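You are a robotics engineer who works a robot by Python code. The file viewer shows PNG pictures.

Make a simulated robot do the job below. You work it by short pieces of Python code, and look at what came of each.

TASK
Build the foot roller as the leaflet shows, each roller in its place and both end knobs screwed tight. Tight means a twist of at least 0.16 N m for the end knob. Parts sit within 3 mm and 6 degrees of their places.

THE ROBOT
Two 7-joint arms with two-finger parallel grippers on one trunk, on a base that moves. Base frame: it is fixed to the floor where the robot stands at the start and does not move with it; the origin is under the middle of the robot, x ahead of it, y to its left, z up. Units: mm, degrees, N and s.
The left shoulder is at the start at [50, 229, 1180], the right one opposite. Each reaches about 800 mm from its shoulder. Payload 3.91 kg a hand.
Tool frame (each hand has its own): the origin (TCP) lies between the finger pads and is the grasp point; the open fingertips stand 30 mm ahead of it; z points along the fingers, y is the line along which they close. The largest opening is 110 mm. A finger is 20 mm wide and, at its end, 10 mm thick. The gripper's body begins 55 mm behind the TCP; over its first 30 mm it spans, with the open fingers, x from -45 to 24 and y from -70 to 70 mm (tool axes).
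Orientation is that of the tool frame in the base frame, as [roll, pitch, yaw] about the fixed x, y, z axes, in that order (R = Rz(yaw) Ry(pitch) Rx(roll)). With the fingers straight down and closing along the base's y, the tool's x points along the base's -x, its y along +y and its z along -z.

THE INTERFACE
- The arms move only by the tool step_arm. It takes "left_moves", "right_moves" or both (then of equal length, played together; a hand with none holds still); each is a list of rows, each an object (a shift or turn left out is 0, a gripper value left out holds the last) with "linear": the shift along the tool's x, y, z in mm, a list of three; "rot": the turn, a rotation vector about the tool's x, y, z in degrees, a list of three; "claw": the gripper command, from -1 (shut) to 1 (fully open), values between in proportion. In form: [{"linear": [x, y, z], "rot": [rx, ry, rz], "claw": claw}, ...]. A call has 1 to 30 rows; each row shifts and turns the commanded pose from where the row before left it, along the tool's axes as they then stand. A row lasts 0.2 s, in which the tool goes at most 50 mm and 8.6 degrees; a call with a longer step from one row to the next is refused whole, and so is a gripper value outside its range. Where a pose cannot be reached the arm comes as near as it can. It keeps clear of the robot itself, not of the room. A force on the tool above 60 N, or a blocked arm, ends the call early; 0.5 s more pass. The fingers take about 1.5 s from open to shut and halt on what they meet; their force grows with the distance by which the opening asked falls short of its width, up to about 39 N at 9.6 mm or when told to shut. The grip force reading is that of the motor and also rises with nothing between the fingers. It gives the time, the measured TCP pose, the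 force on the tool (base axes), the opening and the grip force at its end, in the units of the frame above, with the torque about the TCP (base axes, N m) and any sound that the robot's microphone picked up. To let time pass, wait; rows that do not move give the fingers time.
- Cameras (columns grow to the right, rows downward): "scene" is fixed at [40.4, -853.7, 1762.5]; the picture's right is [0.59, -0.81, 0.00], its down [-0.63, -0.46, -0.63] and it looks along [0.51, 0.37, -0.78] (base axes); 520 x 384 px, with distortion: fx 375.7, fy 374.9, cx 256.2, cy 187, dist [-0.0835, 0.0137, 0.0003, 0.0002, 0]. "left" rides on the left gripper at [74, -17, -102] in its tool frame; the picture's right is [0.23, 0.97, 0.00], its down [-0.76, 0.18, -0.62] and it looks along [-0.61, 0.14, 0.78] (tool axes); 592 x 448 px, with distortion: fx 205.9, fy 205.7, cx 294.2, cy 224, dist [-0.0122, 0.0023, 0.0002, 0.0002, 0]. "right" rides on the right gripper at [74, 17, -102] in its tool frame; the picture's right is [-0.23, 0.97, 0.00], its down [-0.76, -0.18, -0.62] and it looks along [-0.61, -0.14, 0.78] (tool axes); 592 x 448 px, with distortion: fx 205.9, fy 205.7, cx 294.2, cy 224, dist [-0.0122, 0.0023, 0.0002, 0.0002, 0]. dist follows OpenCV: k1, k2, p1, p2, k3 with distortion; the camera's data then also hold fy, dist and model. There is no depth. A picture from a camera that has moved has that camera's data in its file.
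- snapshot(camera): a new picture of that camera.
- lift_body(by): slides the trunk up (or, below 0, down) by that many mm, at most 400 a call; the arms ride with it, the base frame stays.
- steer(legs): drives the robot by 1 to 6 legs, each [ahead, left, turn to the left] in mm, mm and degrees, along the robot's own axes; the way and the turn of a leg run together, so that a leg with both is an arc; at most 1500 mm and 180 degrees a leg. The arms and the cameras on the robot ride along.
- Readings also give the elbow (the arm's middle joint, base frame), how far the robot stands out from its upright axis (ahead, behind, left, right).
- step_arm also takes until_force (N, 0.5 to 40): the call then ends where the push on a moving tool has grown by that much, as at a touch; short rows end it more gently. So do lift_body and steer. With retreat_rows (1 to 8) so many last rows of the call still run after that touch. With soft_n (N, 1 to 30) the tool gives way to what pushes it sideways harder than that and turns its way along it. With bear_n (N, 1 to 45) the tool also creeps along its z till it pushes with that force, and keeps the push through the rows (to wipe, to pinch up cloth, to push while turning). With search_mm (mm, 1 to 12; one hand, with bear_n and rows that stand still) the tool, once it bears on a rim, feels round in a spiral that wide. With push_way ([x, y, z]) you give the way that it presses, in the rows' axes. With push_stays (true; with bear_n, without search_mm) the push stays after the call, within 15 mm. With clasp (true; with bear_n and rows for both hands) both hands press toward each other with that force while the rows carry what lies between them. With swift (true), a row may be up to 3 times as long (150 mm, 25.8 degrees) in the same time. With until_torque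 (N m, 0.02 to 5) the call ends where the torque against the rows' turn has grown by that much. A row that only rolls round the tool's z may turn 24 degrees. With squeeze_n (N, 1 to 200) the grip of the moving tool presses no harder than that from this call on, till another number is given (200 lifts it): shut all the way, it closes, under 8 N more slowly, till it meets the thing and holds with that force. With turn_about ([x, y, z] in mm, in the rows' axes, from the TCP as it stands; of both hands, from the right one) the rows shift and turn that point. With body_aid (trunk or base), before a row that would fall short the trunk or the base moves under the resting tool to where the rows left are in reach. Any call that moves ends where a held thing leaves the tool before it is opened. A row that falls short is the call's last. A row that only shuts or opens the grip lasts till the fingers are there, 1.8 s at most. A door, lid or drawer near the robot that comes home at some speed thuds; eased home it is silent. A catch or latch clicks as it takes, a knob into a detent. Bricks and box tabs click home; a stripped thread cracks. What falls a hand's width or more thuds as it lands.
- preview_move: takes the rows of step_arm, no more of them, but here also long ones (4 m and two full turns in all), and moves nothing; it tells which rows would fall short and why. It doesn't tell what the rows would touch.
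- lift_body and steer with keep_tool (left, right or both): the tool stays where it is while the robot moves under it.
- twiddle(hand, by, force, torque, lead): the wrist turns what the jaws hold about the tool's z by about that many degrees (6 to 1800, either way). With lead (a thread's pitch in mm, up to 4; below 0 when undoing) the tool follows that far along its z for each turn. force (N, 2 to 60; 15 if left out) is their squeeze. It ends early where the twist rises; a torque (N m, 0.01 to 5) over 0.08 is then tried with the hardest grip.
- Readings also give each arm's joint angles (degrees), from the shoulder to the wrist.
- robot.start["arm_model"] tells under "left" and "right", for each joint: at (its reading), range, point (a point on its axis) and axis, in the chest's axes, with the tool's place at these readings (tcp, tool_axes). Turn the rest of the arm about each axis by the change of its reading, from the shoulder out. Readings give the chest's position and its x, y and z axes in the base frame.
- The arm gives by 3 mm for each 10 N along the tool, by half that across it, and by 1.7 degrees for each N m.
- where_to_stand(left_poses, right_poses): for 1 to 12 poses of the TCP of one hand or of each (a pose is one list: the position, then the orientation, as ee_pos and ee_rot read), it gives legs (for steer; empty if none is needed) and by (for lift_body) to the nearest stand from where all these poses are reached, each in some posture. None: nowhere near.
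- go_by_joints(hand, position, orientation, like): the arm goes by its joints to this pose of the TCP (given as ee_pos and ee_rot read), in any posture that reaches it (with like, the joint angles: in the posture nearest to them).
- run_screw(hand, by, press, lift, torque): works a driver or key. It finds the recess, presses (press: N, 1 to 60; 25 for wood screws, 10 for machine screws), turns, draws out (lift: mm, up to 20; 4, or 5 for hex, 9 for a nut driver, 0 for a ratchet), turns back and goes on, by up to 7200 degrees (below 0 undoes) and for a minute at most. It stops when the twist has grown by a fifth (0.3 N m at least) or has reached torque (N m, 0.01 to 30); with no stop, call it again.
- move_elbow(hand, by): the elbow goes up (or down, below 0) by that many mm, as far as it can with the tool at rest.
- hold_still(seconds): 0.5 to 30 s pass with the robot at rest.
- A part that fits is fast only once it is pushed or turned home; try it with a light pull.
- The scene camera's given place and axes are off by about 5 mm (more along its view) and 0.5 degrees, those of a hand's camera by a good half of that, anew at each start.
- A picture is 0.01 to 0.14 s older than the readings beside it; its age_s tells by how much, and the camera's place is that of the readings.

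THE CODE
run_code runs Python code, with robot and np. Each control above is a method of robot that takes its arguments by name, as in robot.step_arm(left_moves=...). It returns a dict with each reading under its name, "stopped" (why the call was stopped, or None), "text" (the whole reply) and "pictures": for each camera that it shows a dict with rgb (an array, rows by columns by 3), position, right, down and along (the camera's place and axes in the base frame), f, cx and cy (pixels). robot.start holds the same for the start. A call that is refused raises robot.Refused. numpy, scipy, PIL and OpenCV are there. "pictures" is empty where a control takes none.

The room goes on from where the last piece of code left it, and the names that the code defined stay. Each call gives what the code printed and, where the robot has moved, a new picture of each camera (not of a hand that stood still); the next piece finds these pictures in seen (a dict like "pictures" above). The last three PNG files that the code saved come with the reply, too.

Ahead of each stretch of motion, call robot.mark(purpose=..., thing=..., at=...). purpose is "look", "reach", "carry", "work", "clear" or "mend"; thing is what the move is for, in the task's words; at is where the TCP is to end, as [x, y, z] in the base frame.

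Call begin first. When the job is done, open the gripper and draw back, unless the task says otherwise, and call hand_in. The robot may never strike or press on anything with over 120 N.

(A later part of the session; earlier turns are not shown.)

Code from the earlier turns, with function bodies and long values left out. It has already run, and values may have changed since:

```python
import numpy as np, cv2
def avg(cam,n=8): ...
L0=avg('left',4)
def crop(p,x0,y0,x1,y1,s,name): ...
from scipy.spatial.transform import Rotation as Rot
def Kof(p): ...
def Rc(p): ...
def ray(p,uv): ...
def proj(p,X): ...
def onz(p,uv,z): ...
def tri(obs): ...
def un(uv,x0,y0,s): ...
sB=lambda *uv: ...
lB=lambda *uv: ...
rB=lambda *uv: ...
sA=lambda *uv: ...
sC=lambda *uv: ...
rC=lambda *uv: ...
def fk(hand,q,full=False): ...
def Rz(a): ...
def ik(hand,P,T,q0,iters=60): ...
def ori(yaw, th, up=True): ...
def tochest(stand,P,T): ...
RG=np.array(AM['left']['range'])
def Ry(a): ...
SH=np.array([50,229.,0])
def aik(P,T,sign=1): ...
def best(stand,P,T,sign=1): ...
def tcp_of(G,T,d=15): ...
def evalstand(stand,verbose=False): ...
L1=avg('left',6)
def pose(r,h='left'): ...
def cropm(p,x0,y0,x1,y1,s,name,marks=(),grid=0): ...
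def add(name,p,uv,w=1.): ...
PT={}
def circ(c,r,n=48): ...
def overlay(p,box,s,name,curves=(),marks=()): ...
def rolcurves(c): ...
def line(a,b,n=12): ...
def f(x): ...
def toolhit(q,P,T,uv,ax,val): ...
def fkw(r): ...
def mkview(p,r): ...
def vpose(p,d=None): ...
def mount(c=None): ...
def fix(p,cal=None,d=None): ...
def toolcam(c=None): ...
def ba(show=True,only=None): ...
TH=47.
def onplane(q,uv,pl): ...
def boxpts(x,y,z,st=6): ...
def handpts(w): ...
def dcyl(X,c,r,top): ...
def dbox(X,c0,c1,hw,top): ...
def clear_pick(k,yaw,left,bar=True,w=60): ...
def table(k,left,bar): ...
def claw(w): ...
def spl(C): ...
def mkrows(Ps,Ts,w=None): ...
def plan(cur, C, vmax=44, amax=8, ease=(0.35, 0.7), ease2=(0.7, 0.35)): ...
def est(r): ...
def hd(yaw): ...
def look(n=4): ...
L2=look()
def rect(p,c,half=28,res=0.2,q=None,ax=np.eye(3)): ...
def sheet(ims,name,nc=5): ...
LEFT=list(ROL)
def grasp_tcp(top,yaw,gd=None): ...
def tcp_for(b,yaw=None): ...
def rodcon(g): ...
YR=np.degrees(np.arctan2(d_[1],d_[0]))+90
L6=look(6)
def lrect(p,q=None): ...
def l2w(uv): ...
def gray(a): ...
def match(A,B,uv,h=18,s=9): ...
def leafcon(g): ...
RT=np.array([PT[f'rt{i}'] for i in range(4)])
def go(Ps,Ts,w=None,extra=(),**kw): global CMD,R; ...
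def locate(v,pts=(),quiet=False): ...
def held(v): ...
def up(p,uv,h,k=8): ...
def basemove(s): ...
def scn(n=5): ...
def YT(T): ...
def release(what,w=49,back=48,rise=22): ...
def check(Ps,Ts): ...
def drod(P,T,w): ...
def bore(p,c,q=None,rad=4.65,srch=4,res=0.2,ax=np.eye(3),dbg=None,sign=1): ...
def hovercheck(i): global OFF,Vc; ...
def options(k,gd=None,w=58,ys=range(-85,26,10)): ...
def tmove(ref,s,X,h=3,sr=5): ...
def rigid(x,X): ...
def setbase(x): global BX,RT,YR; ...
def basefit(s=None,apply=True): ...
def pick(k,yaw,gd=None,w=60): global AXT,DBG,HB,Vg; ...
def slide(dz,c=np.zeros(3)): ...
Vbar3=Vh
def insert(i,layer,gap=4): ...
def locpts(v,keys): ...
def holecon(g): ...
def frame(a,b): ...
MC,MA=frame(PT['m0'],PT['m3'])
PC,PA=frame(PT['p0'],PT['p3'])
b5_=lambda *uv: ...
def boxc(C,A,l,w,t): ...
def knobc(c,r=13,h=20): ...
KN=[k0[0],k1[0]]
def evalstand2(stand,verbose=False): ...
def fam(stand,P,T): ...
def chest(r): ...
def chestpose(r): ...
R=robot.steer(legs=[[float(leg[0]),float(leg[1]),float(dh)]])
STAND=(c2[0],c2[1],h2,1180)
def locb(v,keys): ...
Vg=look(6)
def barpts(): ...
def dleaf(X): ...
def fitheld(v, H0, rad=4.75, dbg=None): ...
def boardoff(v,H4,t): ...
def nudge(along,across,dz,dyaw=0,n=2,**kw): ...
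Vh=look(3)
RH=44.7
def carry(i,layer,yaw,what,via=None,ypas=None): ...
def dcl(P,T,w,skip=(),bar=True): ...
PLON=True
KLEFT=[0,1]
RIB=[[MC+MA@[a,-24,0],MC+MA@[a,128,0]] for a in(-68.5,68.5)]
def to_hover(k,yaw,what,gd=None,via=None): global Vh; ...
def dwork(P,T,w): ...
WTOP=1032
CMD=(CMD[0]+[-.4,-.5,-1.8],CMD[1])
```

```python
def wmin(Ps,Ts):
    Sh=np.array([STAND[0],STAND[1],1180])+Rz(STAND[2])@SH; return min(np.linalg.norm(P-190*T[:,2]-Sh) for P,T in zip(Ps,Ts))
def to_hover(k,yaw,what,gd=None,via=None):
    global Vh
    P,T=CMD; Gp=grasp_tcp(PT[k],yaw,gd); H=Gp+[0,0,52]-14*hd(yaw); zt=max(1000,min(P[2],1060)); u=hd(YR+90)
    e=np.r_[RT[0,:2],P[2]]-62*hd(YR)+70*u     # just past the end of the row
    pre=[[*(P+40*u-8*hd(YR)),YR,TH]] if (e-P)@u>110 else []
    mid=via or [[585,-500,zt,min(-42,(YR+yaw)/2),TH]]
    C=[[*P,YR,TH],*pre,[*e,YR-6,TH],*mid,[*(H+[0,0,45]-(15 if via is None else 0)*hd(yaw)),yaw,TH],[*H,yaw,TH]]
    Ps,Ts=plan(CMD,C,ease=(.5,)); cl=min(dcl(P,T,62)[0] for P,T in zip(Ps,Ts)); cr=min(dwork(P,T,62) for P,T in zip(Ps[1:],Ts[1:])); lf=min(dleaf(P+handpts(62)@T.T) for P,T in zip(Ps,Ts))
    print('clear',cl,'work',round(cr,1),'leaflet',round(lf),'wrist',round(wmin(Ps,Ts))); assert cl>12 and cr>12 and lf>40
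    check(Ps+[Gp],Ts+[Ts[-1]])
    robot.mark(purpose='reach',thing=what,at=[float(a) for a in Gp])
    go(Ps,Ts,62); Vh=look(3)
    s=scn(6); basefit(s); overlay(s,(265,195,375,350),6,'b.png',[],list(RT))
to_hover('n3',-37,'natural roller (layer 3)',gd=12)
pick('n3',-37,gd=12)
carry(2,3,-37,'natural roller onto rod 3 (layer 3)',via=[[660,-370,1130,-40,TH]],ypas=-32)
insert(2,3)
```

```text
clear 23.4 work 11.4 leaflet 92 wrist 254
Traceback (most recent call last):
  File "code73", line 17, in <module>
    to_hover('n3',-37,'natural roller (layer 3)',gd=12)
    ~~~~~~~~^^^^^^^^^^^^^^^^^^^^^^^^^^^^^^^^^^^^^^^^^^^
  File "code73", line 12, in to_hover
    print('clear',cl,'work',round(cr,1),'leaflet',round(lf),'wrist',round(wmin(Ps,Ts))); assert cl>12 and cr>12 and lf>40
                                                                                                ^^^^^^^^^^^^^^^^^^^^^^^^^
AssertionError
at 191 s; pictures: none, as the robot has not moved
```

```python
def to_hover(k,yaw,what,gd=None,via=None):
    global Vh
    P,T=CMD; Gp=grasp_tcp(PT[k],yaw,gd); H=Gp+[0,0,52]-14*hd(yaw); zt=max(1000,min(P[2],1060)); u=hd(YR+90)
    e=np.r_[RT[0,:2],P[2]]-74*hd(YR)+78*u     # just past the end of the row
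    pre=[[*(P+(e-P)@u*.45*u-16*hd(YR)),YR,TH]] if (e-P)@u>110 else []
    mid=via or [[585,-500,zt,min(-45,(YR+yaw)/2),TH]]
    C=[[*P,YR,TH],*pre,[*e,YR-9,TH],*mid,[*(H+[0,0,45]-(15 if via is None else 0)*hd(yaw)),yaw,TH],[*H,yaw,TH]]
    Ps,Ts=plan(CMD,C,ease=(.5,)); cl=min(dcl(P,T,62)[0] for P,T in zip(Ps,Ts)); cr=min(dwork(P,T,62) for P,T in zip(Ps[1:],Ts[1:])); lf=min(dleaf(P+handpts(62)@T.T) for P,T in zip(Ps,Ts))
    print('clear',cl,'work',round(cr,1),'leaflet',round(lf),'wrist',round(wmin(Ps,Ts))); assert cl>12 and cr>12 and lf>40
    check(Ps+[Gp],Ts+[Ts[-1]])
    robot.mark(purpose='reach',thing=what,at=[float(a) for a in Gp])
    go(Ps,Ts,62); Vh=look(3)
    s=scn(6); basefit(s); overlay(s,(265,195,375,350),6,'b.png',[],list(RT))
to_hover('n3',-37,'natural roller (layer 3)',gd=12)
pick('n3',-37,gd=12)
carry(2,3,-37,'natural roller onto rod 3 (layer 3)',via=[[660,-370,1130,-40,TH]],ypas=-32)
insert(2,3)
```

```text
clear 23.4 work 16.8 leaflet 96 wrist 241
t=194.9 n=17 stop=None tcp=[ 756.85 -170.35  961.68] err=[ 0.07 -0.67  1.36] aerr=[-0.02 -0.21  0.1 ] F=[0.4, 0.1, -0.4] M=[-0.02, 0.01, 0.0] w=62.9 g=0.1 q=[121.3, 110.1, -123.3, 74.8, -73.1, 42.3, -36.5] chest=1182.6
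moves (-2.0,3.7|0.97) (-2.6,4.0|0.97) (-1.0,3.8|0.85) (-2.1,3.3|0.92) (-2.1,3.8|0.95) (-2.3,4.5|0.91)
base [-2.16  3.84 -0.01]
seen [ 0.87 -3.22 -0.01] 4.67 0.24
clear (np.float64(11.5), 'n4')
t=196.9 n=6 stop=None tcp=[ 767.48 -177.67  909.93] err=[-0.48  0.44  1.62] aerr=[ 0.24 -0.04  0.03] F=[0.5, 0.5, -0.5] M=[-0.02, -0.01, 0.02] w=40.1 g=38.9 q=[127.7, 105.8, -140.6, 68.5, -61.5, 33.7, -45.3] chest=1182.6
HB [8.69 0.27 9.99] [295.52 195.06] 4.59 0.26 moved [ 0.47 -0.2   0.  ]
over rods 11.7 clear 24.8 leaflet 134
t=201.6 n=22 stop=None tcp=[ 412.12 -758.53 1154.39] err=[-3.26  0.79 -0.01] aerr=[-0.06 -0.17 -0.14] F=[0.4, 0.1, -0.7] M=[-0.01, 0.01, -0.03] w=40.1 g=38.6 q=[112.5, 17.4, -97.5, 99.4, -115.3, 94.9, 99.8] chest=1182.8
located 20 rms 0.05 d [ 0.32 -0.44 -0.44 -0.03  0.01 -0.01] -fk [ 0.48 -0.48  0.06]
slip [ 0.05 -0.    0.05] OFF [-2.98  0.67 55.31] cmd-act [ 3.04 -0.73  0.44] tilt [-0.17  0.34]
t=203.4 n=7 stop=None tcp=[ 415.98 -758.75 1125.86] err=[-1.17  0.94  1.46] aerr=[-0.2  -0.14 -0.26] F=[-2.4, -1.7, 0.7] M=[-0.05, 0.03, -0.01] w=40.1 g=38.7 q=[109.8, 17.9, -99.4, 100.7, -118.3, 93.2, 101.9] chest=1182.8
t=205.0 n=6 stop=None tcp=[ 415.29 -759.96 1035.99] err=[-0.34 -0.63  1.73] aerr=[-0.11 -0.17 -0.16] F=[-0.4, -0.2, 0.0] M=[0.02, 0.03, 0.01] w=40.1 g=39.4 q=[101.8, 16.4, -106.3, 101.8, -126.9, 89.2, 109.6] chest=1182.5
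at 205 s; pictures: scene, left, b.png, a.png
```

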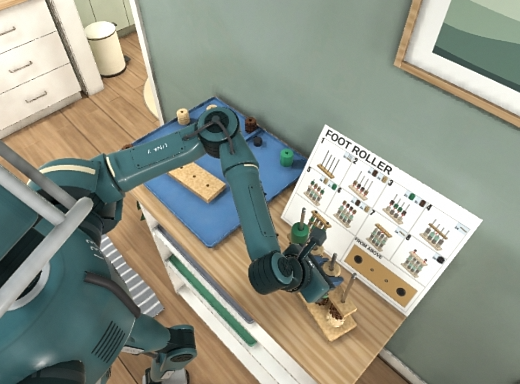

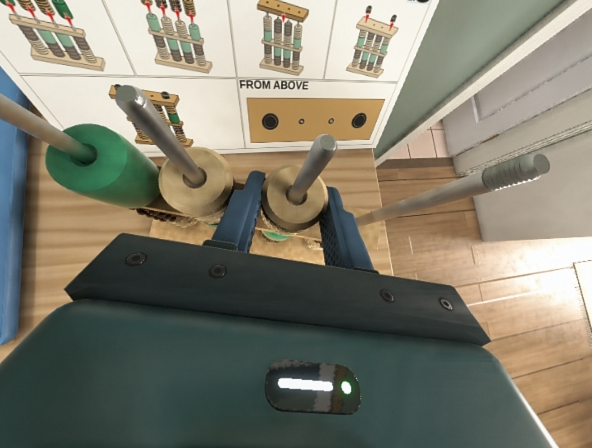

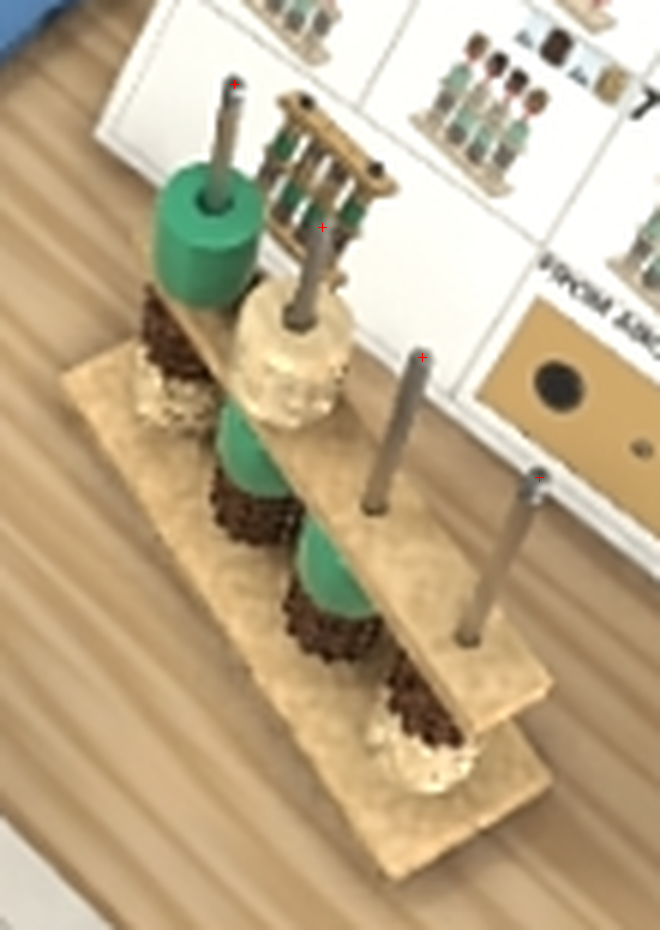

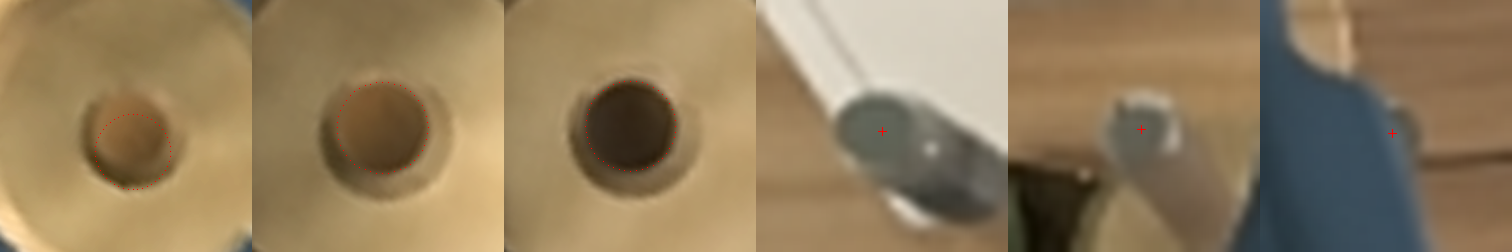

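```python
options('g4',ys=range(-75,0,10))
release('natural roller (layer 3, rod 3)',47)
to_hover('g4',-50,'green roller (layer 3)',via=[[585,-490,1050,-45,TH]])
pick('g4',-50)
carry(3,3,-50,'green roller onto rod 4 (layer 3)',via=[[620,-450,1130,-44,TH]],ypas=-32)
insert(3,3)
```

```text
g4 -75:37k1/60 -65:42k1/69 -55:46k1/65 -45:48k1/59 -35:55k1/45 -25:66k1/32 -15:70k1/26 -5:74k1/24
t=206.5 n=4 stop=None tcp=[ 372.85 -736.72 1059.11] err=[0.92 2.74 2.86] aerr=[-0.1  -0.19 -0.21] F=[-0.5, 0.6, -0.2] M=[-0.01, -0.04, -0.01] w=47.3 g=0.1 q=[104.1, 15.3, -103.0, 109.6, -123.3, 96.5, 114.5] chest=1182.5
clear 22.9 work 18.4 leaflet 47 wrist 242
t=210.0 n=15 stop=None tcp=[ 748.98 -414.97  961.43] err=[0.63 2.5  1.76] aerr=[-0.02  0.1   0.08] F=[-0.3, -0.4, 0.0] M=[-0.01, -0.01, -0.01] w=62.2 g=0.1 q=[97.8, 83.8, -115.9, 84.9, -79.8, 25.3, -9.9] chest=1184.2
moves (-2.0,3.7|0.97) (-2.4,4.0|0.98) (-1.0,3.8|0.86) (-2.2,3.2|0.93) (-1.8,4.1|0.94) (-2.0,4.3|0.91)
base [-2.07  3.88 -0.04]
seen [-1.14 -1.18 -0.36] 4.92 0.3
clear (np.float64(46.3), 'k1')
t=212.3 n=6 stop=None tcp=[ 758.16 -425.65  907.41] err=[0.81 2.54 0.1 ] aerr=[-0.03  0.04  0.11] F=[-0.9, 1.1, 0.2] M=[0.0, 0.0, 0.03] w=40.7 g=38.5 q=[91.9, 76.9, -120.8, 77.9, -66.8, 15.6, -19.5] chest=1183.4
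HB [10.67  0.28  8.68] [296.3  193.36] 4.58 0.34 moved [2.15 1.37 0.  ]
over rods 11.7 clear 60.5 leaflet 65
t=216.5 n=19 stop=None tcp=[ 390.13 -810.58 1166.88] err=[-0.97  1.36  0.37] aerr=[ 0.11 -0.02 -0.11] F=[0.7, -0.7, -0.1] M=[-0.03, -0.01, 0.01] w=40.7 g=38.4 q=[116.5, 6.3, -101.8, 85.8, -109.6, 90.2, 98.1] chest=1183.5
located 21 rms 0.06 d [ 0.09 -0.24 -0.72 -0.02  0.    0.  ] -fk [-0.37  0.04 -1.01]
slip [ 0.   -0.06  0.  ] OFF [-0.92  1.43 55.2 ] cmd-act [ 0.94 -1.4   0.5 ] tilt [-0.04 -0.14]
t=218.3 n=7 stop=None tcp=[ 392.34 -812.66 1137.98] err=[0.69 0.14 1.47] aerr=[ 0.11  0.01 -0.08] F=[0.6, 0.4, -1.4] M=[0.02, -0.01, -0.02] w=40.7 g=38.7 q=[113.9, 6.1, -103.6, 86.9, -112.0, 88.8, 100.7] chest=1183.5
t=220.1 n=7 stop=None tcp=[ 391.42 -812.14 1032.44] err=[ 0.24 -0.04  0.43] aerr=[ 0.06 -0.09 -0.06] F=[-0.2, 0.0, -0.2] M=[-0.01, 0.02, 0.0] w=40.7 g=38.7 q=[105.2, 4.6, -111.3, 89.3, -120.2, 83.8, 110.3] chest=1180.6
at 220 s; pictures: scene, left, b.png, a.png
```

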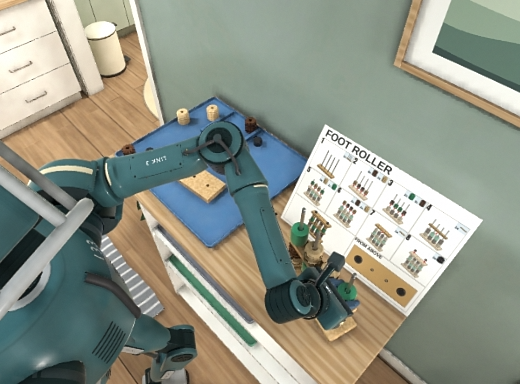

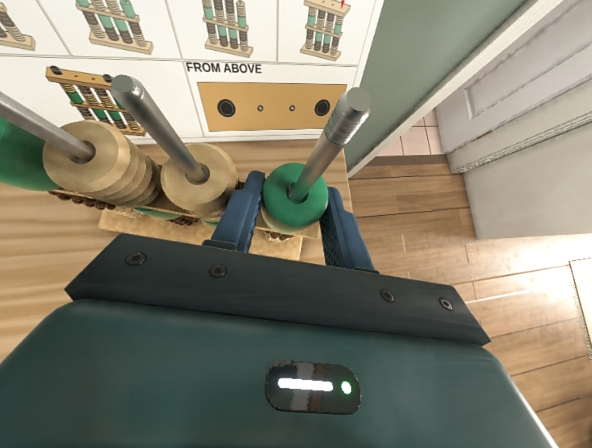

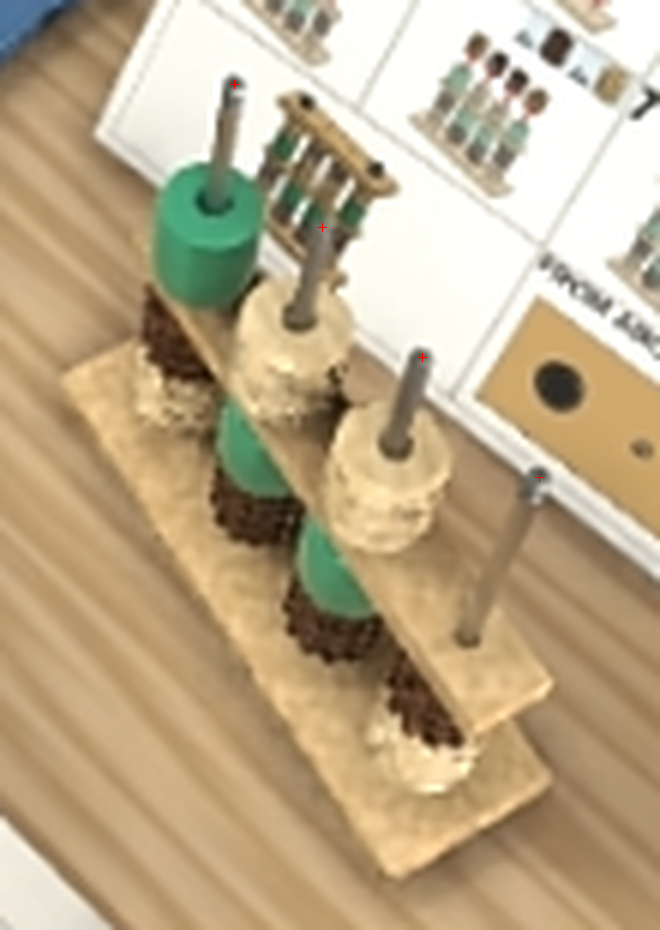

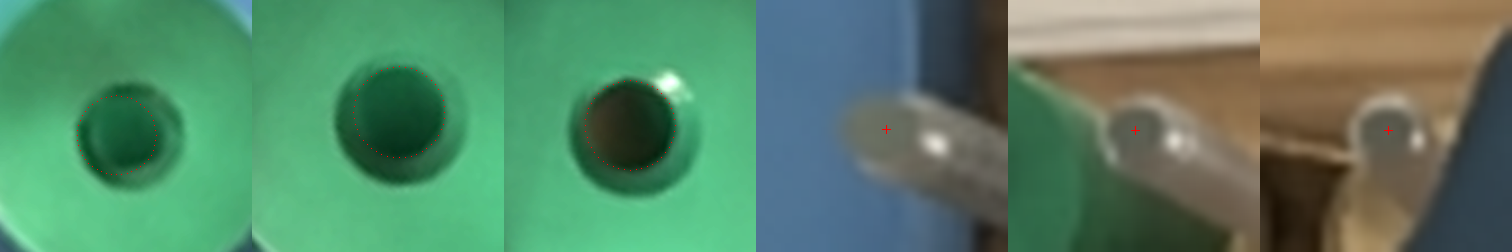

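```python
release('green roller (layer 3, rod 4)',47)
to_hover('n5',-38,'natural roller (layer 4)',via=[[585,-490,1055,-45,TH],[660,-250,1030,-42,TH]])
pick('n5',-38)
carry(0,4,-38,'natural roller onto rod 1 (layer 4)',via=[[660,-280,1110,-42,TH],[590,-470,1175,-42,TH]],ypas=-32)
insert(0,4,gap=3)
WTOP=1080
for k in('b6','n4'): options(k,gd=9,ys=range(-65,26,10))
```

```text
t=221.6 n=4 stop=None tcp=[ 346.72 -790.99 1055.47] err=[-0.76  1.22  1.46] aerr=[ 0.01 -0.08 -0.16] F=[1.1, -1.3, 0.2] M=[-0.05, 0.03, 0.0] w=46.8 g=0.1 q=[108.2, 3.4, -107.9, 96.6, -117.1, 90.3, 115.1] chest=1180.6
clear 22.7 work 17.1 leaflet 99 wrist 244
t=226.5 n=22 stop=None tcp=[694.68 -11.23 962.31] err=[-0.91  2.12  2.85] aerr=[-0.08 -0.02 -0.05] F=[0.3, -0.2, 0.2] M=[0.02, 0.01, -0.02] w=62.0 g=0.1 q=[131.1, 123.3, -107.0, 59.5, -77.9, 68.5, -61.0] chest=1183.1
moves (-2.0,3.7|0.97) (-2.6,4.1|0.96) (-0.9,3.7|0.86) (-2.3,3.2|0.93) (-1.7,4.4|0.94) (-1.8,4.2|0.92)
base [-2.11  3.9  -0.09]
seen [ 1.35 -2.68 -0.15] 4.72 0.17
clear (np.float64(46.4), 'rib0')
t=228.9 n=6 stop=None tcp=[706.55 -18.81 909.22] err=[-0.08  3.16  1.9 ] aerr=[-0.01 -0.    0.16] F=[0.3, -0.1, 0.3] M=[0.0, -0.01, -0.02] w=40.3 g=39.0 q=[138.3, 122.5, -118.3, 52.9, -75.3, 63.3, -67.0] chest=1183.1
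HB [10.24  0.3  10.21] [296.16 192.7 ] 4.61 0.26 moved [1.83 1.84 0.  ]
over rods 11.6 clear 58.2 leaflet 145
t=233.5 n=21 stop=None tcp=[ 461.15 -654.72 1166.88] err=[-1.23 -1.3  -0.98] aerr=[-0.09 -0.07 -0.23] F=[-0.2, 0.6, -0.7] M=[-0.05, 0.02, 0.03] w=40.3 g=38.3 q=[117.5, 38.8, -98.6, 118.0, -113.8, 94.1, 96.5] chest=1183.3
located 29 rms 0.05 d [-0.69 -0.25 -0.31 -0.05  0.01 -0.01] -fk [-0.43 -0.14 -0.39]
slip [ 0.02 -0.02  0.02] OFF [-1.95 -1.28 53.92] cmd-act [1.96 1.24 1.81] tilt [-0.06  0.13]
t=235.3 n=7 stop=None tcp=[ 462.91 -652.91 1138.71] err=[-0.63 -0.29  0.85] aerr=[-0.08  0.01  0.02] F=[-1.0, -1.5, 1.1] M=[-0.07, 0.01, -0.03] w=40.3 g=38.5 q=[114.6, 39.5, -100.4, 119.8, -117.4, 93.0, 98.9] chest=1183.3
t=236.6 n=5 stop=None tcp=[ 461.86 -653.26 1082.09] err=[-0.7  -0.02  1.24] aerr=[-0.17 -0.06 -0.13] F=[0.3, -3.2, 0.9] M=[-0.09, -0.01, -0.08] w=40.3 g=38.8 q=[109.2, 39.1, -105.4, 122.2, -125.1, 90.4, 104.7] chest=1183.6
b6 -65:6rib1/24 -55:6rib1/44 -45:6rib1/56 -35:6rib1/62 -25:6rib1/55 -15:6rib1/54 -5:6rib1/41 5:6rib1/33 15:6rib1/33 25:6rib1/31
n4 -65:7rib0/-99 -55:6rib0/-99 -45:6rib0/36 -35:6rib0/50 -25:6rib0/51 -15:6rib0/46 -5:6rib0/43 5:6rib0/44 15:6rib0/38 25:6rib0/38
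at 237 s; pictures: scene, left, b.png, a.png
```

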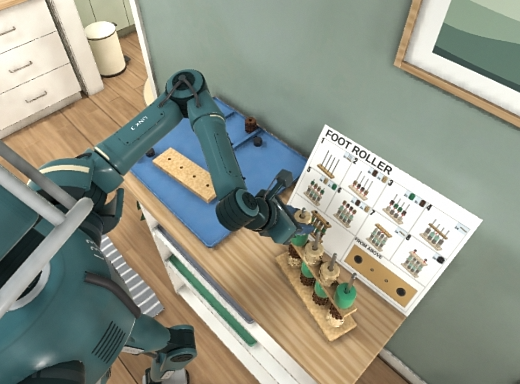

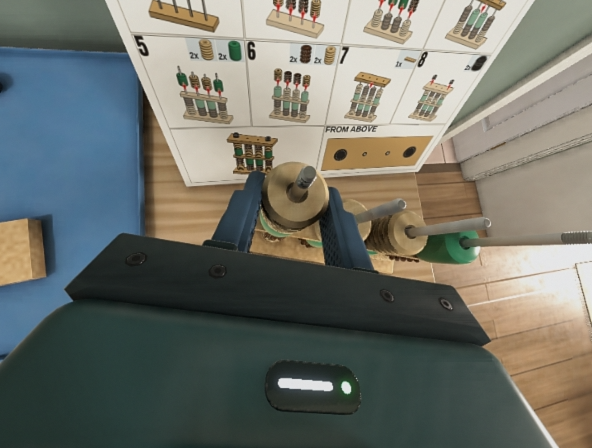

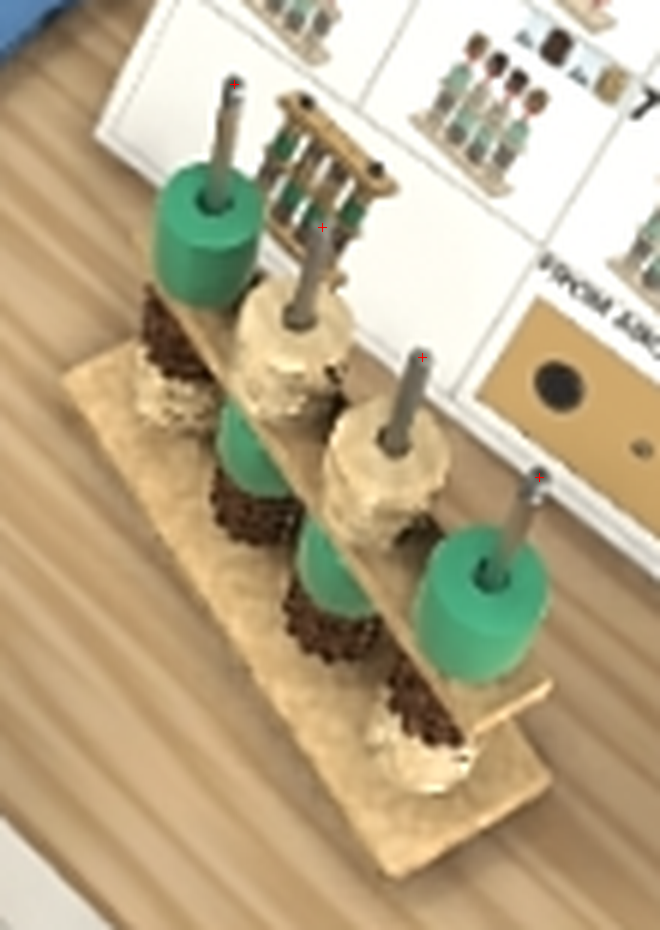

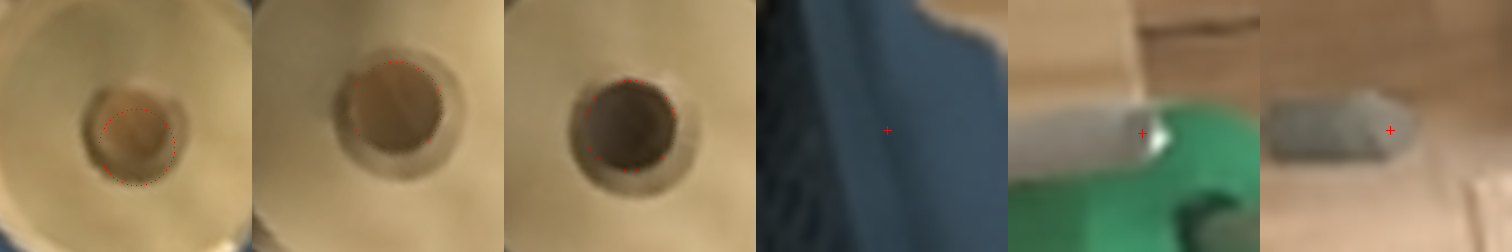

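```python
print([onz(fix(L0),np.array(uv,float),860) for uv in[(2,226),(40,235),(74,243)]])
print([onz(fix(L1),np.array(uv,float),860) for uv in[(463,284),(468,283)]])
overlay(L2,(0,0,400,100),3,'a.png',[line([890,-20,860],[826,-500,860],30),line([900,-20,860],[836,-500,860],30),line([910,-20,860],[846,-500,860],30)])
overlay(L0,(0,190,130,260),8,'b.png',[line([890,-20,860],[800,-690,860],60),line([900,-20,860],[810,-690,860],60),line([910,-20,860],[820,-690,860],60)])
overlay(L6,(0,70,200,130),6,'c.png',[line([890,-20,860],[800,-690,860],60),line([900,-20,860],[810,-690,860],60),line([910,-20,860],[820,-690,860],60)])
```

```text
[array([ 798.8 , -682.77,  860.  ]), array([ 810.46, -607.63,  860.  ]), array([ 821.24, -535.56,  860.  ])]
[array([ 849.16, -481.04,  860.  ]), array([ 850.01, -467.49,  860.  ])]
at 237 s; pictures: a.png, b.png, c.png
```

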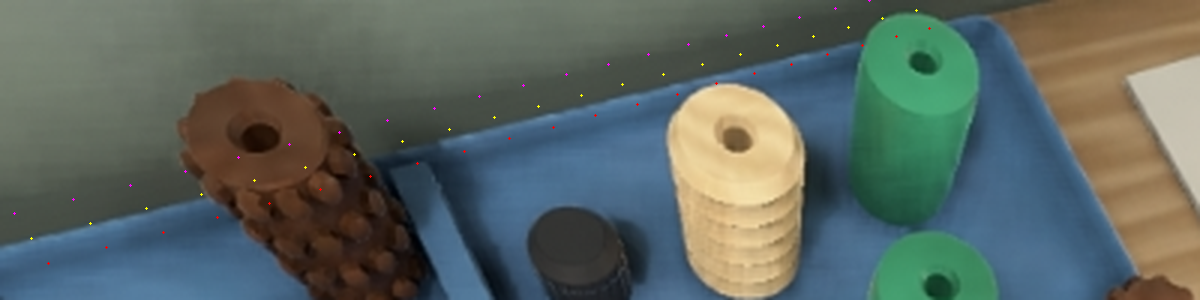

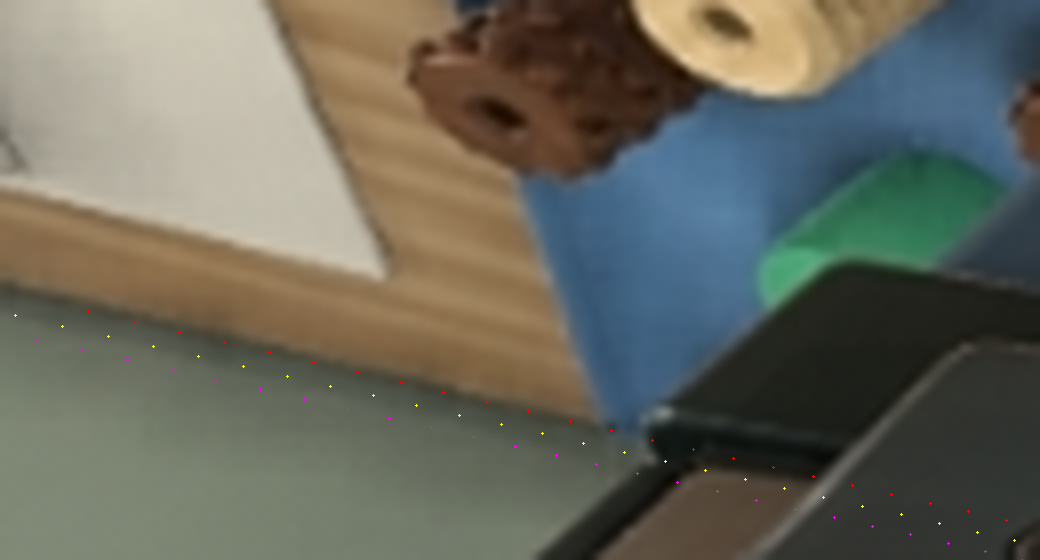

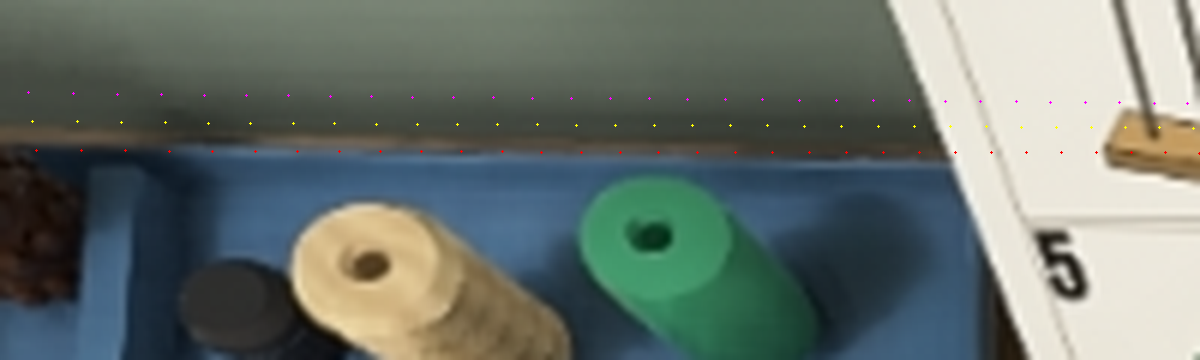

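```python
CMD=(CMD[0]+[0,.7,.8],CMD[1])
release('natural roller (layer 4, rod 1)',49)
to_hover('b6',-25,'brown roller (layer 4)',gd=10,via=[[585,-490,1060,-45,TH]])
pick('b6',-25,gd=10,w=58)
carry(1,4,-25,'brown roller onto rod 2 (layer 4)',via=[[670,-390,1130,-36,TH]],ypas=-32)
insert(1,4)
```

```text
t=238.1 n=4 stop=None tcp=[ 419.09 -632.06 1102.2 ] err=[ 0.19  0.56 -1.45] aerr=[-0.13 -0.04 -0.14] F=[-0.1, 0.0, 1.1] M=[0.0, 0.0, -0.01] w=49.1 g=0.0 q=[112.5, 37.2, -102.6, 129.3, -119.4, 96.7, 110.5] chest=1183.4
clear 25.4 work 19.8 leaflet 89 wrist 244
t=241.4 n=15 stop=None tcp=[ 797.54 -240.63  963.73] err=[-0.47 -1.08  1.16] aerr=[ 0.28 -0.05 -0.06] F=[-0.7, 0.6, -0.2] M=[0.03, -0.01, -0.03] w=62.4 g=0.1 q=[102.1, 96.0, -116.6, 77.5, -90.6, 28.6, 3.0] chest=1179.6
moves (-2.0,3.8|0.93) (-2.3,4.1|0.97) (-1.0,3.8|0.87) (-2.4,3.3|0.93) (-2.1,3.7|0.95) (-2.2,4.3|0.91)
base [-2.15  3.89 -0.01]
seen [ 2.95 -2.06 -0.26] 4.71 0.27
clear (np.float64(5.0), 'rib1')
t=243.8 n=6 stop=None tcp=[ 809.45 -244.71  909.84] err=[-1.25  0.75 -0.48] aerr=[ 0.26  0.01 -0.03] F=[0.6, -0.5, 0.2] M=[0.01, -0.01, -0.01] w=39.9 g=38.9 q=[94.9, 88.8, -123.5, 69.9, -75.8, 16.4, -4.6] chest=1179.5
HB [ 9.92  0.26 10.72] [295.97 192.71] 4.57 0.55 moved [ 0.77 -0.24  0.  ]
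over rods 11.7 clear 19.8 leaflet 115
t=248.1 n=20 stop=None tcp=[ 436.3  -707.04 1151.47] err=[-1.85 -1.16 -2.53] aerr=[ 0.06 -0.21  0.02] F=[0.1, -0.1, 0.1] M=[-0.01, 0.02, -0.02] w=39.9 g=38.3 q=[111.0, 27.9, -95.0, 109.8, -117.4, 97.4, 98.8] chest=1182.5
located 20 rms 0.06 d [ 0.39 -0.28 -0.22 -0.03 -0.    0.03] -fk [ 0.46 -0.08 -1.03]
slip [-0.01  0.01 -0.01] OFF [-1.56 -1.09 52.71] cmd-act [1.55 1.1  3.04] tilt [-0.22  0.22]
t=249.9 n=7 stop=None tcp=[ 437.93 -705.16 1123.35] err=[-1.16  0.07 -0.65] aerr=[ 0.06 -0.2   0.11] F=[0.7, -0.1, -0.5] M=[-0.02, 0.03, 0.0] w=39.9 g=38.3 q=[108.2, 28.5, -96.9, 111.6, -120.6, 96.3, 101.2] chest=1182.5
t=251.1 n=4 stop=None tcp=[ 437.77 -706.25 1081.96] err=[-0.55 -0.47 -1.68] aerr=[ 0.01 -0.19  0.1 ] F=[1.7, -0.5, -0.1] M=[-0.02, 0.01, 0.0] w=39.9 g=39.1 q=[104.7, 28.0, -100.7, 112.8, -125.1, 94.1, 105.2] chest=1182.7
at 251 s; pictures: scene, left, b.png, a.png
```

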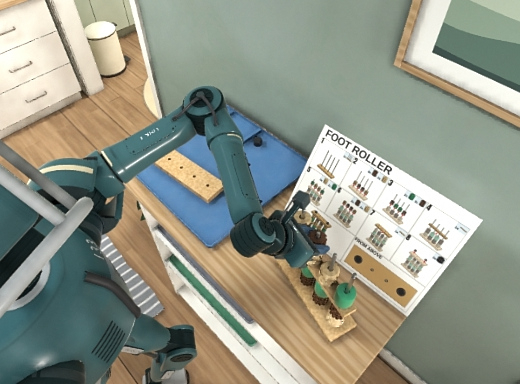

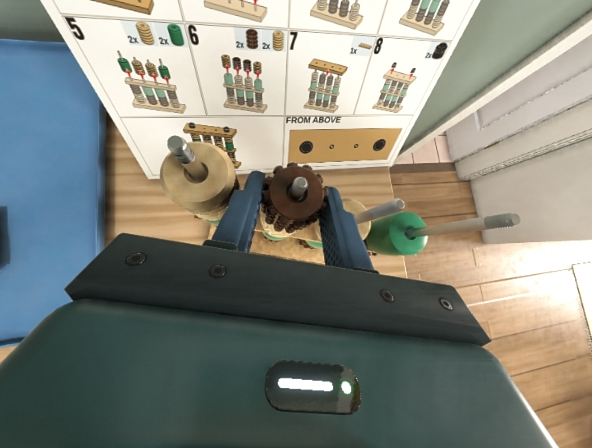

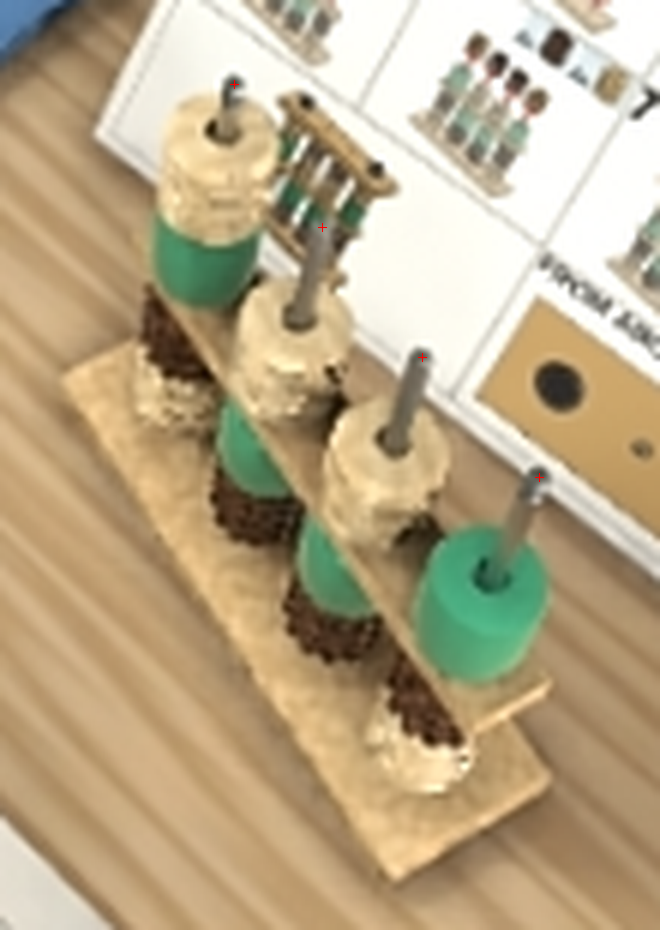

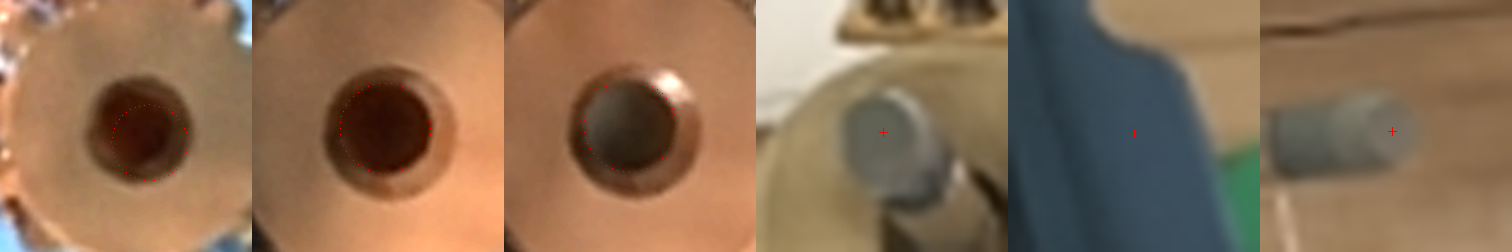

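```python
Vw=Vh; Vw2=Vg
release('brown roller (layer 4, rod 2)',47)
to_hover('b5',-58,'brown roller (layer 4)',via=[[580,-490,1080,-50,TH],[600,-300,1040,-58,TH],[530,-90,1010,-58,TH]])
```

```text
t=252.6 n=4 stop=None tcp=[ 394.41 -686.07 1105.13] err=[-0.21 -0.17 -0.52] aerr=[-0.08 -0.25  0.01] F=[0.0, -0.1, -0.2] M=[-0.01, 0.03, 0.03] w=47.2 g=0.0 q=[107.0, 26.0, -96.8, 119.5, -120.2, 101.4, 110.4] chest=1182.6
clear 22.7 work 21.5 leaflet 112 wrist 243
t=257.4 n=21 stop=None tcp=[464.86  10.29 959.91] err=[-1.06  0.79  0.4 ] aerr=[-0.   -0.26  0.02] F=[-0.5, 0.1, 0.5] M=[0.0, 0.0, -0.01] w=62.2 g=0.1 q=[70.3, 143.4, -116.6, 84.2, -11.3, 62.8, -113.8] chest=1181.6
moves (-2.0,3.8|0.93) (-2.2,4.2|0.97) (-1.0,3.8|0.87) (-2.3,3.2|0.93) (-2.1,3.7|0.95) (-1.8,4.2|0.93)
base [-2.1   3.9  -0.05]
at 257 s; pictures: scene, left, b.png
```

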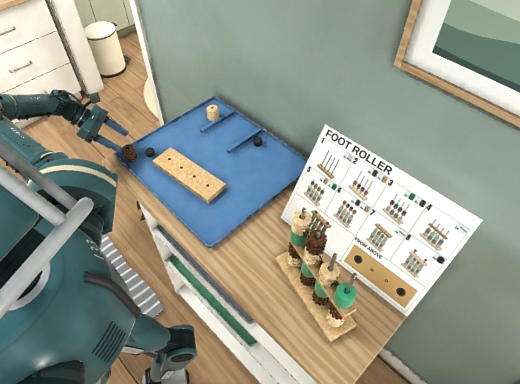

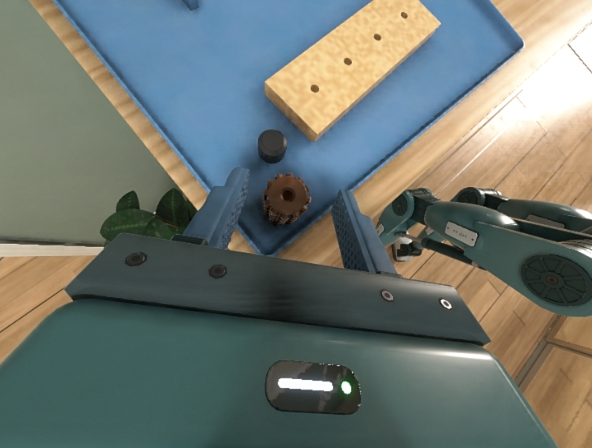

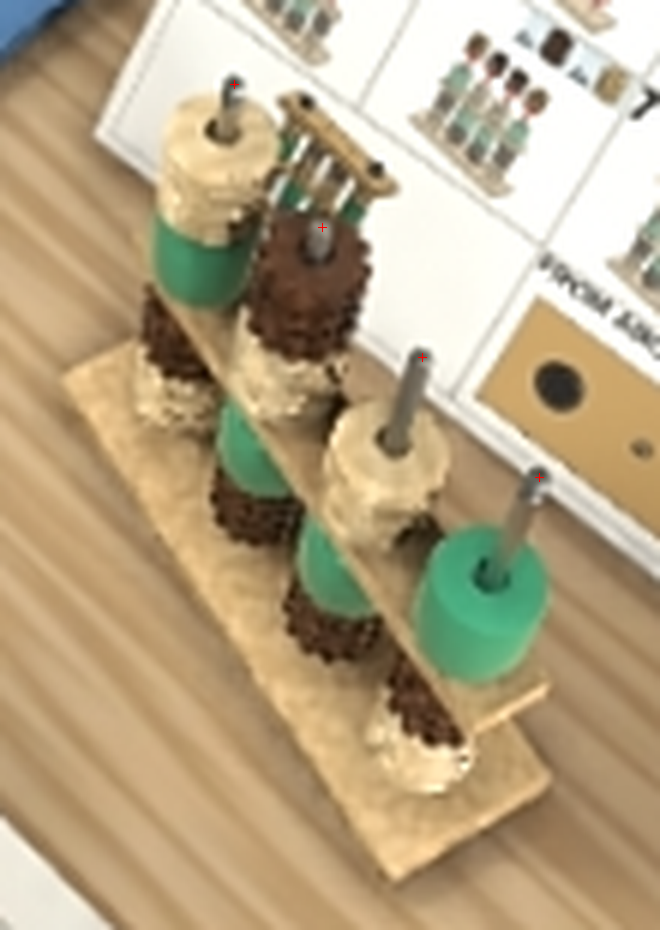

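```python
Vk0=Vh
pick('b5',-58)
carry(2,4,-58,'brown roller onto rod 3 (layer 4)',via=[[560,-140,1060,-58,TH],[620,-320,1140,-55,TH],[590,-480,1180,-46,TH]],ypas=-32)
insert(2,4)
release('brown roller (layer 4, rod 3)',47)
to_hover('n4',-28,'natural roller (layer 4)',gd=10,via=[[585,-490,1065,-45,TH],[700,-290,1030,-36,TH]])
```

```text
seen [ 0.34  0.13 -0.2 ] 4.47 0.52
clear (np.float64(30.5), 'k0')
t=259.7 n=6 stop=None tcp=[473.2   -1.4  906.74] err=[-0.32  0.91 -0.57] aerr=[-0.08 -0.22  0.02] F=[-0.6, 0.5, 0.0] M=[0.02, -0.01, 0.02] w=40.0 g=38.8 q=[77.4, 139.5, -123.7, 82.3, -12.7, 58.1, -116.0] chest=1181.7
HB [10.66  0.18  7.25] [296.14 194.57] 4.53 0.66 moved [-0.09  0.39  0.  ]
over rods 11.7 clear 36.4 leaflet 143
Traceback (most recent call last):
  File "code80", line 4, in <module>
    carry(2,4,-58,'brown roller onto rod 3 (layer 4)',via=[[560,-140,1060,-58,TH],[620,-320,1140,-55,TH],[590,-480,1180,-46,TH]],ypas=-32)
    ~~~~~^^^^^^^^^^^^^^^^^^^^^^^^^^^^^^^^^^^^^^^^^^^^^^^^^^^^^^^^^^^^^^^^^^^^^^^^^^^^^^^^^^^^^^^^^^^^^^^^^^^^^^^^^^^^^^^^^^^^^^^^^^^^^^^^^
  File "code69", line 13, in carry
    E=tcp_for([*RT[i,:2],SEAT[layer]+RH]); check(Ps+[(Hh+E)/2,E],Ts+[Ts[-1]]*2)
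                                           ~~~~~^^^^^^^^^^^^^^^^^^^^^^^^^^^^^^^
  File "code37", line 26, in check
    assert 'every row is in reach' in t, t
           ^^^^^^^^^^^^^^^^^^^^^^^^^^^^
AssertionError: left hand would fall short: row 21, 22, 23, 24, 25 (row 21: joint 1, 2 at its end (1 is at the shoulder); short by 9.0 mm and 1.0 degrees; another posture of the arm reaches the last pose; with body_aid the robot looks for a place from which the rows are in reach)
at 260 s; pictures: scene, left
```

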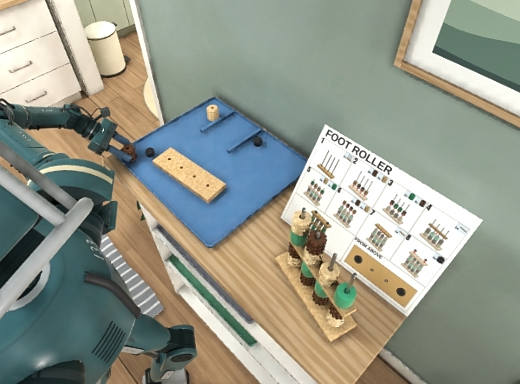

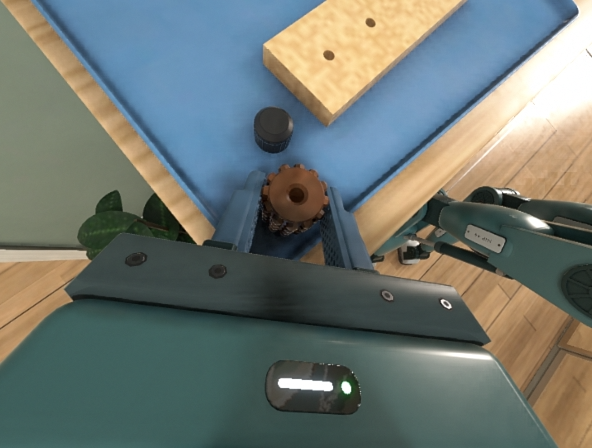

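```python
Vk0b=Vg
def carry_path(i,yaw,via,ypas):
    P,T=CMD; Hh=tcp_for(RT[i]+[0,0,RH+11]); pas=tcp_for(RT[0]+[0,0,RH+30]); u=(RT[0]-RT[3])/np.linalg.norm(RT[0]-RT[3])
    C=[[*P,yaw,TH],[*(P+[0,0,80]),yaw,TH],*via,[*(pas+80*u-10*hd(YR)+[0,0,8]),ypas,TH]]
    if i>=1: C+=[[*(np.r_[Hh[:2],pas[2]+4]+u*(28+8*i)-5*hd(YR)),YR,TH]]
    C+=[[*(Hh+u*7+[0,0,10]),YR,TH],[*Hh,YR,TH]]
    return plan(CMD,C,ease2=(.6,.25,.08))
VI=[[[560,-140,990,-58,TH],[600,-320,1020,-58,TH],[580,-470,1120,-50,TH]],
[[600,-130,1000,-45,TH],[680,-320,1050,-40,TH],[600,-480,1150,-38,TH]],
[[520,-140,1000,-70,TH],[540,-320,1060,-80,TH],[550,-480,1150,-65,TH]],
[[520,-130,1100,-70,TH],[550,-320,1180,-75,TH],[550,-480,1190,-60,TH]],
[[600,-130,1060,-45,TH],[680,-320,1150,-40,TH],[600,-480,1190,-38,TH]]]
for v in VI:
    Ps,Ts=carry_path(2,-58,v,-34); print(len(Ps),round(wmin(Ps,Ts)),robot.preview_move(left_moves=mkrows(Ps+[Ps[-1]-[0,0,72]],Ts+[Ts[-1]]))['text'][:150])
```

```text
25 291 left hand would fall short: row 20, 21, 22, 23, 24, 25 (row 20: joint 1, 2 at its end (1 is at the shoulder); short by 6.0 mm and 0.0 degrees; another
27 305 left hand would fall short: row 22, 23, 24, 25, 26, 27 (row 22: joint 1, 2 at its end (1 is at the shoulder); short by 9.0 mm and 0.0 degrees; another
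25 292 left hand would fall short: row 20, 21, 22, 23, 24, 25 (row 20: joint 1, 2 at its end (1 is at the shoulder); short by 9.0 mm and 1.0 degrees; another
25 299 left hand would fall short: row 20, 21, 22, 23, 24, 25 (row 20: joint 1, 2 at its end (1 is at the shoulder); short by 6.0 mm and 0.0 degrees; another
27 312 left hand would fall short: row 22, 23, 24, 25, 26, 27 (row 22: joint 1, 2 at its end (1 is at the shoulder); short by 8.0 mm and 0.0 degrees; another
at 260 s; pictures: scene
```

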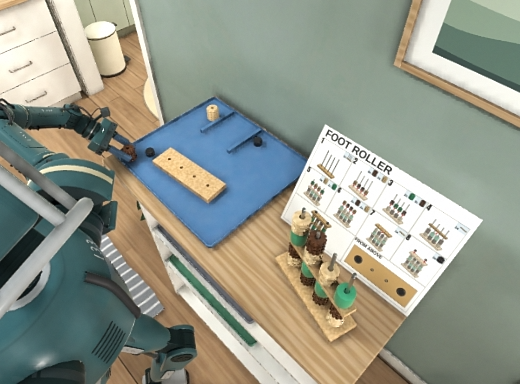

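```python
def sim(Ps,Ts,q0,k=0.):
    q=np.array(q0,float); out=[]; rg=RG; mid=rg.mean(1); half=(rg[:,1]-rg[:,0])/2
    for P,T in zip(Ps,Ts):
        Pc,Tc=tochest((*STAND[:3],1182),P,T)
        for it in range(8):
            p,t,pts,axs=fk('left',q,True); e=np.r_[(Pc-p)/300,Rot.from_matrix(Tc@t.T).as_rotvec()]; J=np.vstack([np.cross(axs,p-pts).T/300,axs.T])
            q=np.clip(q+np.degrees(J.T@np.linalg.solve(J@J.T+1e-4*np.eye(6),e)*.7),rg[:,0],rg[:,1])
        out.append(np.r_[q,pts[3]])
    return np.array(out)
Ps,Ts=carry_path(2,-58,VI[0],-34); o=sim(Ps,Ts,R['left_joint angles']); print(o[::2].round(0))
print(R['left_elbow'])
for j in(4,8,12,16): print(Ps[j],fam((*STAND[:3],1182),Ps[j],Ts[j]))
```

```text
[[  77.  139. -124.   82.  -13.   58. -116. -171.  444.   39.]
 [  70.  142. -116.   88.  -12.   58. -112. -172.  435.   70.]
 [  62.  141. -105.   99.  -10.   49. -103. -154.  440.  102.]
 [  56.  135.  -96.  108.  -10.   37.  -94. -123.  461.  114.]
 [  46.  130.  -83.  115.  -11.   25.  -84.  -80.  480.  129.]
 [  29.  128.  -62.  121.  -10.   13.  -70.  -27.  484.  160.]
 [  10.  135.  -38.  126.   -4.    4.  -57.   30.  455.  212.]
 [  -1.  147.  -21.  130.    8.   -2.  -45.   72.  404.  256.]
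 [  -3.  147.   -8.  131.   31.   -2.  -37.   85.  400.  257.]
 [  -5.  147.   -0.  126.   33.    5.  -11.   91.  398.  258.]
 [ -11.  147.    6.  119.    7.    7.   36.  118.  396.  253.]
 [ -19.  147.    8.  115.  -18.    4.   74.  152.  395.  242.]
 [ -21.  147.    9.  115.  -42.    4.  100.  160.  395.  238.]]
[186.0, 12.0, 1220.0]
[517.46 -79.02 988.26] (13, [31.0, 134.0, -105.0, 99.0, 30.0, 53.0, -134.0])
[ 579.65 -240.81 1009.49] (18, [63.0, 129.0, -89.0, 115.0, -38.0, 29.0, -61.0])
[ 586.04 -401.17 1075.49] (18, [145.0, 114.0, -126.0, 126.0, -104.0, 68.0, 9.0])
[ 523.17 -538.17 1162.04] (13, [60.0, 61.0, -29.0, 131.0, -123.0, 101.0, 52.0])
at 260 s; pictures: none, as the robot has not moved
```

```python
ST=(*STAND[:3],1182)
def tow(P,T): return np.array([ST[0],ST[1],ST[3]])+Rz(ST[2])@P, Rz(ST[2])@T
def near(P,T,like):
    q,el,m=aik(*tochest(ST,P,T)); d=np.linalg.norm(q-like,axis=1)+1e3*(m<8); i=d.argmin(); return q[i],m[i]
P,T=CMD; Plift=P+[8,-12,95]; qa=sim([P,(P+Plift)/2,Plift],[T]*3,R['left_joint angles'])[-1][:7]; print(qa)
Pe=np.array([535,-545,1195.]); Te=ori(-36,TH); qb,m=near(Pe,Te,np.array([118,58,-100,125,-108,85,68])); print(qb,m)
for t in np.linspace(0,1,11):
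    p,tt=tow(*fk('left',qa+(qb-qa)*t)); print(p,'roller tilt',round(np.degrees(np.arccos((tt@AXT)[2]))),'leaf',round(dleaf(p+handpts(42)@tt.T)),'work',round(dwork(p,tt,42)))
Hh=tcp_for(RT[2]+[0,0,RH+11]); print(Hh)
```

```text
[  64.1   145.11 -108.68   90.22  -10.37   61.28 -108.01]
[ 127.38   68.9  -101.74  125.03 -108.26   81.02   65.22] 18.971474532167292
[ 481.52  -14.31 1002.31] roller tilt 0 leaf 511 work 584
[496.14 -89.04 969.49] roller tilt 14 leaf 433 work 509
[ 505.57 -159.97  952.25] roller tilt 25 leaf 364 work 440
[ 512.32 -224.5   947.53] roller tilt 32 leaf 303 work 377
[ 518.79 -282.11  953.11] roller tilt 37 leaf 250 work 321
[ 526.63 -333.77  968.02] roller tilt 38 leaf 205 work 271
[ 535.97 -381.14  992.49] roller tilt 37 leaf 167 work 225
[ 545.22 -425.74 1027.38] roller tilt 33 leaf 137 work 183
[ 551.12 -468.33 1073.35] roller tilt 26 leaf 119 work 146
[ 549.26 -508.56 1130.  ] roller tilt 15 leaf 124 work 115
[ 535.04 -545.06 1195.12] roller tilt 0 leaf 160 work 108
[ 415.99 -759.6  1151.08]
at 260 s; pictures: none, as the robot has not moved
```

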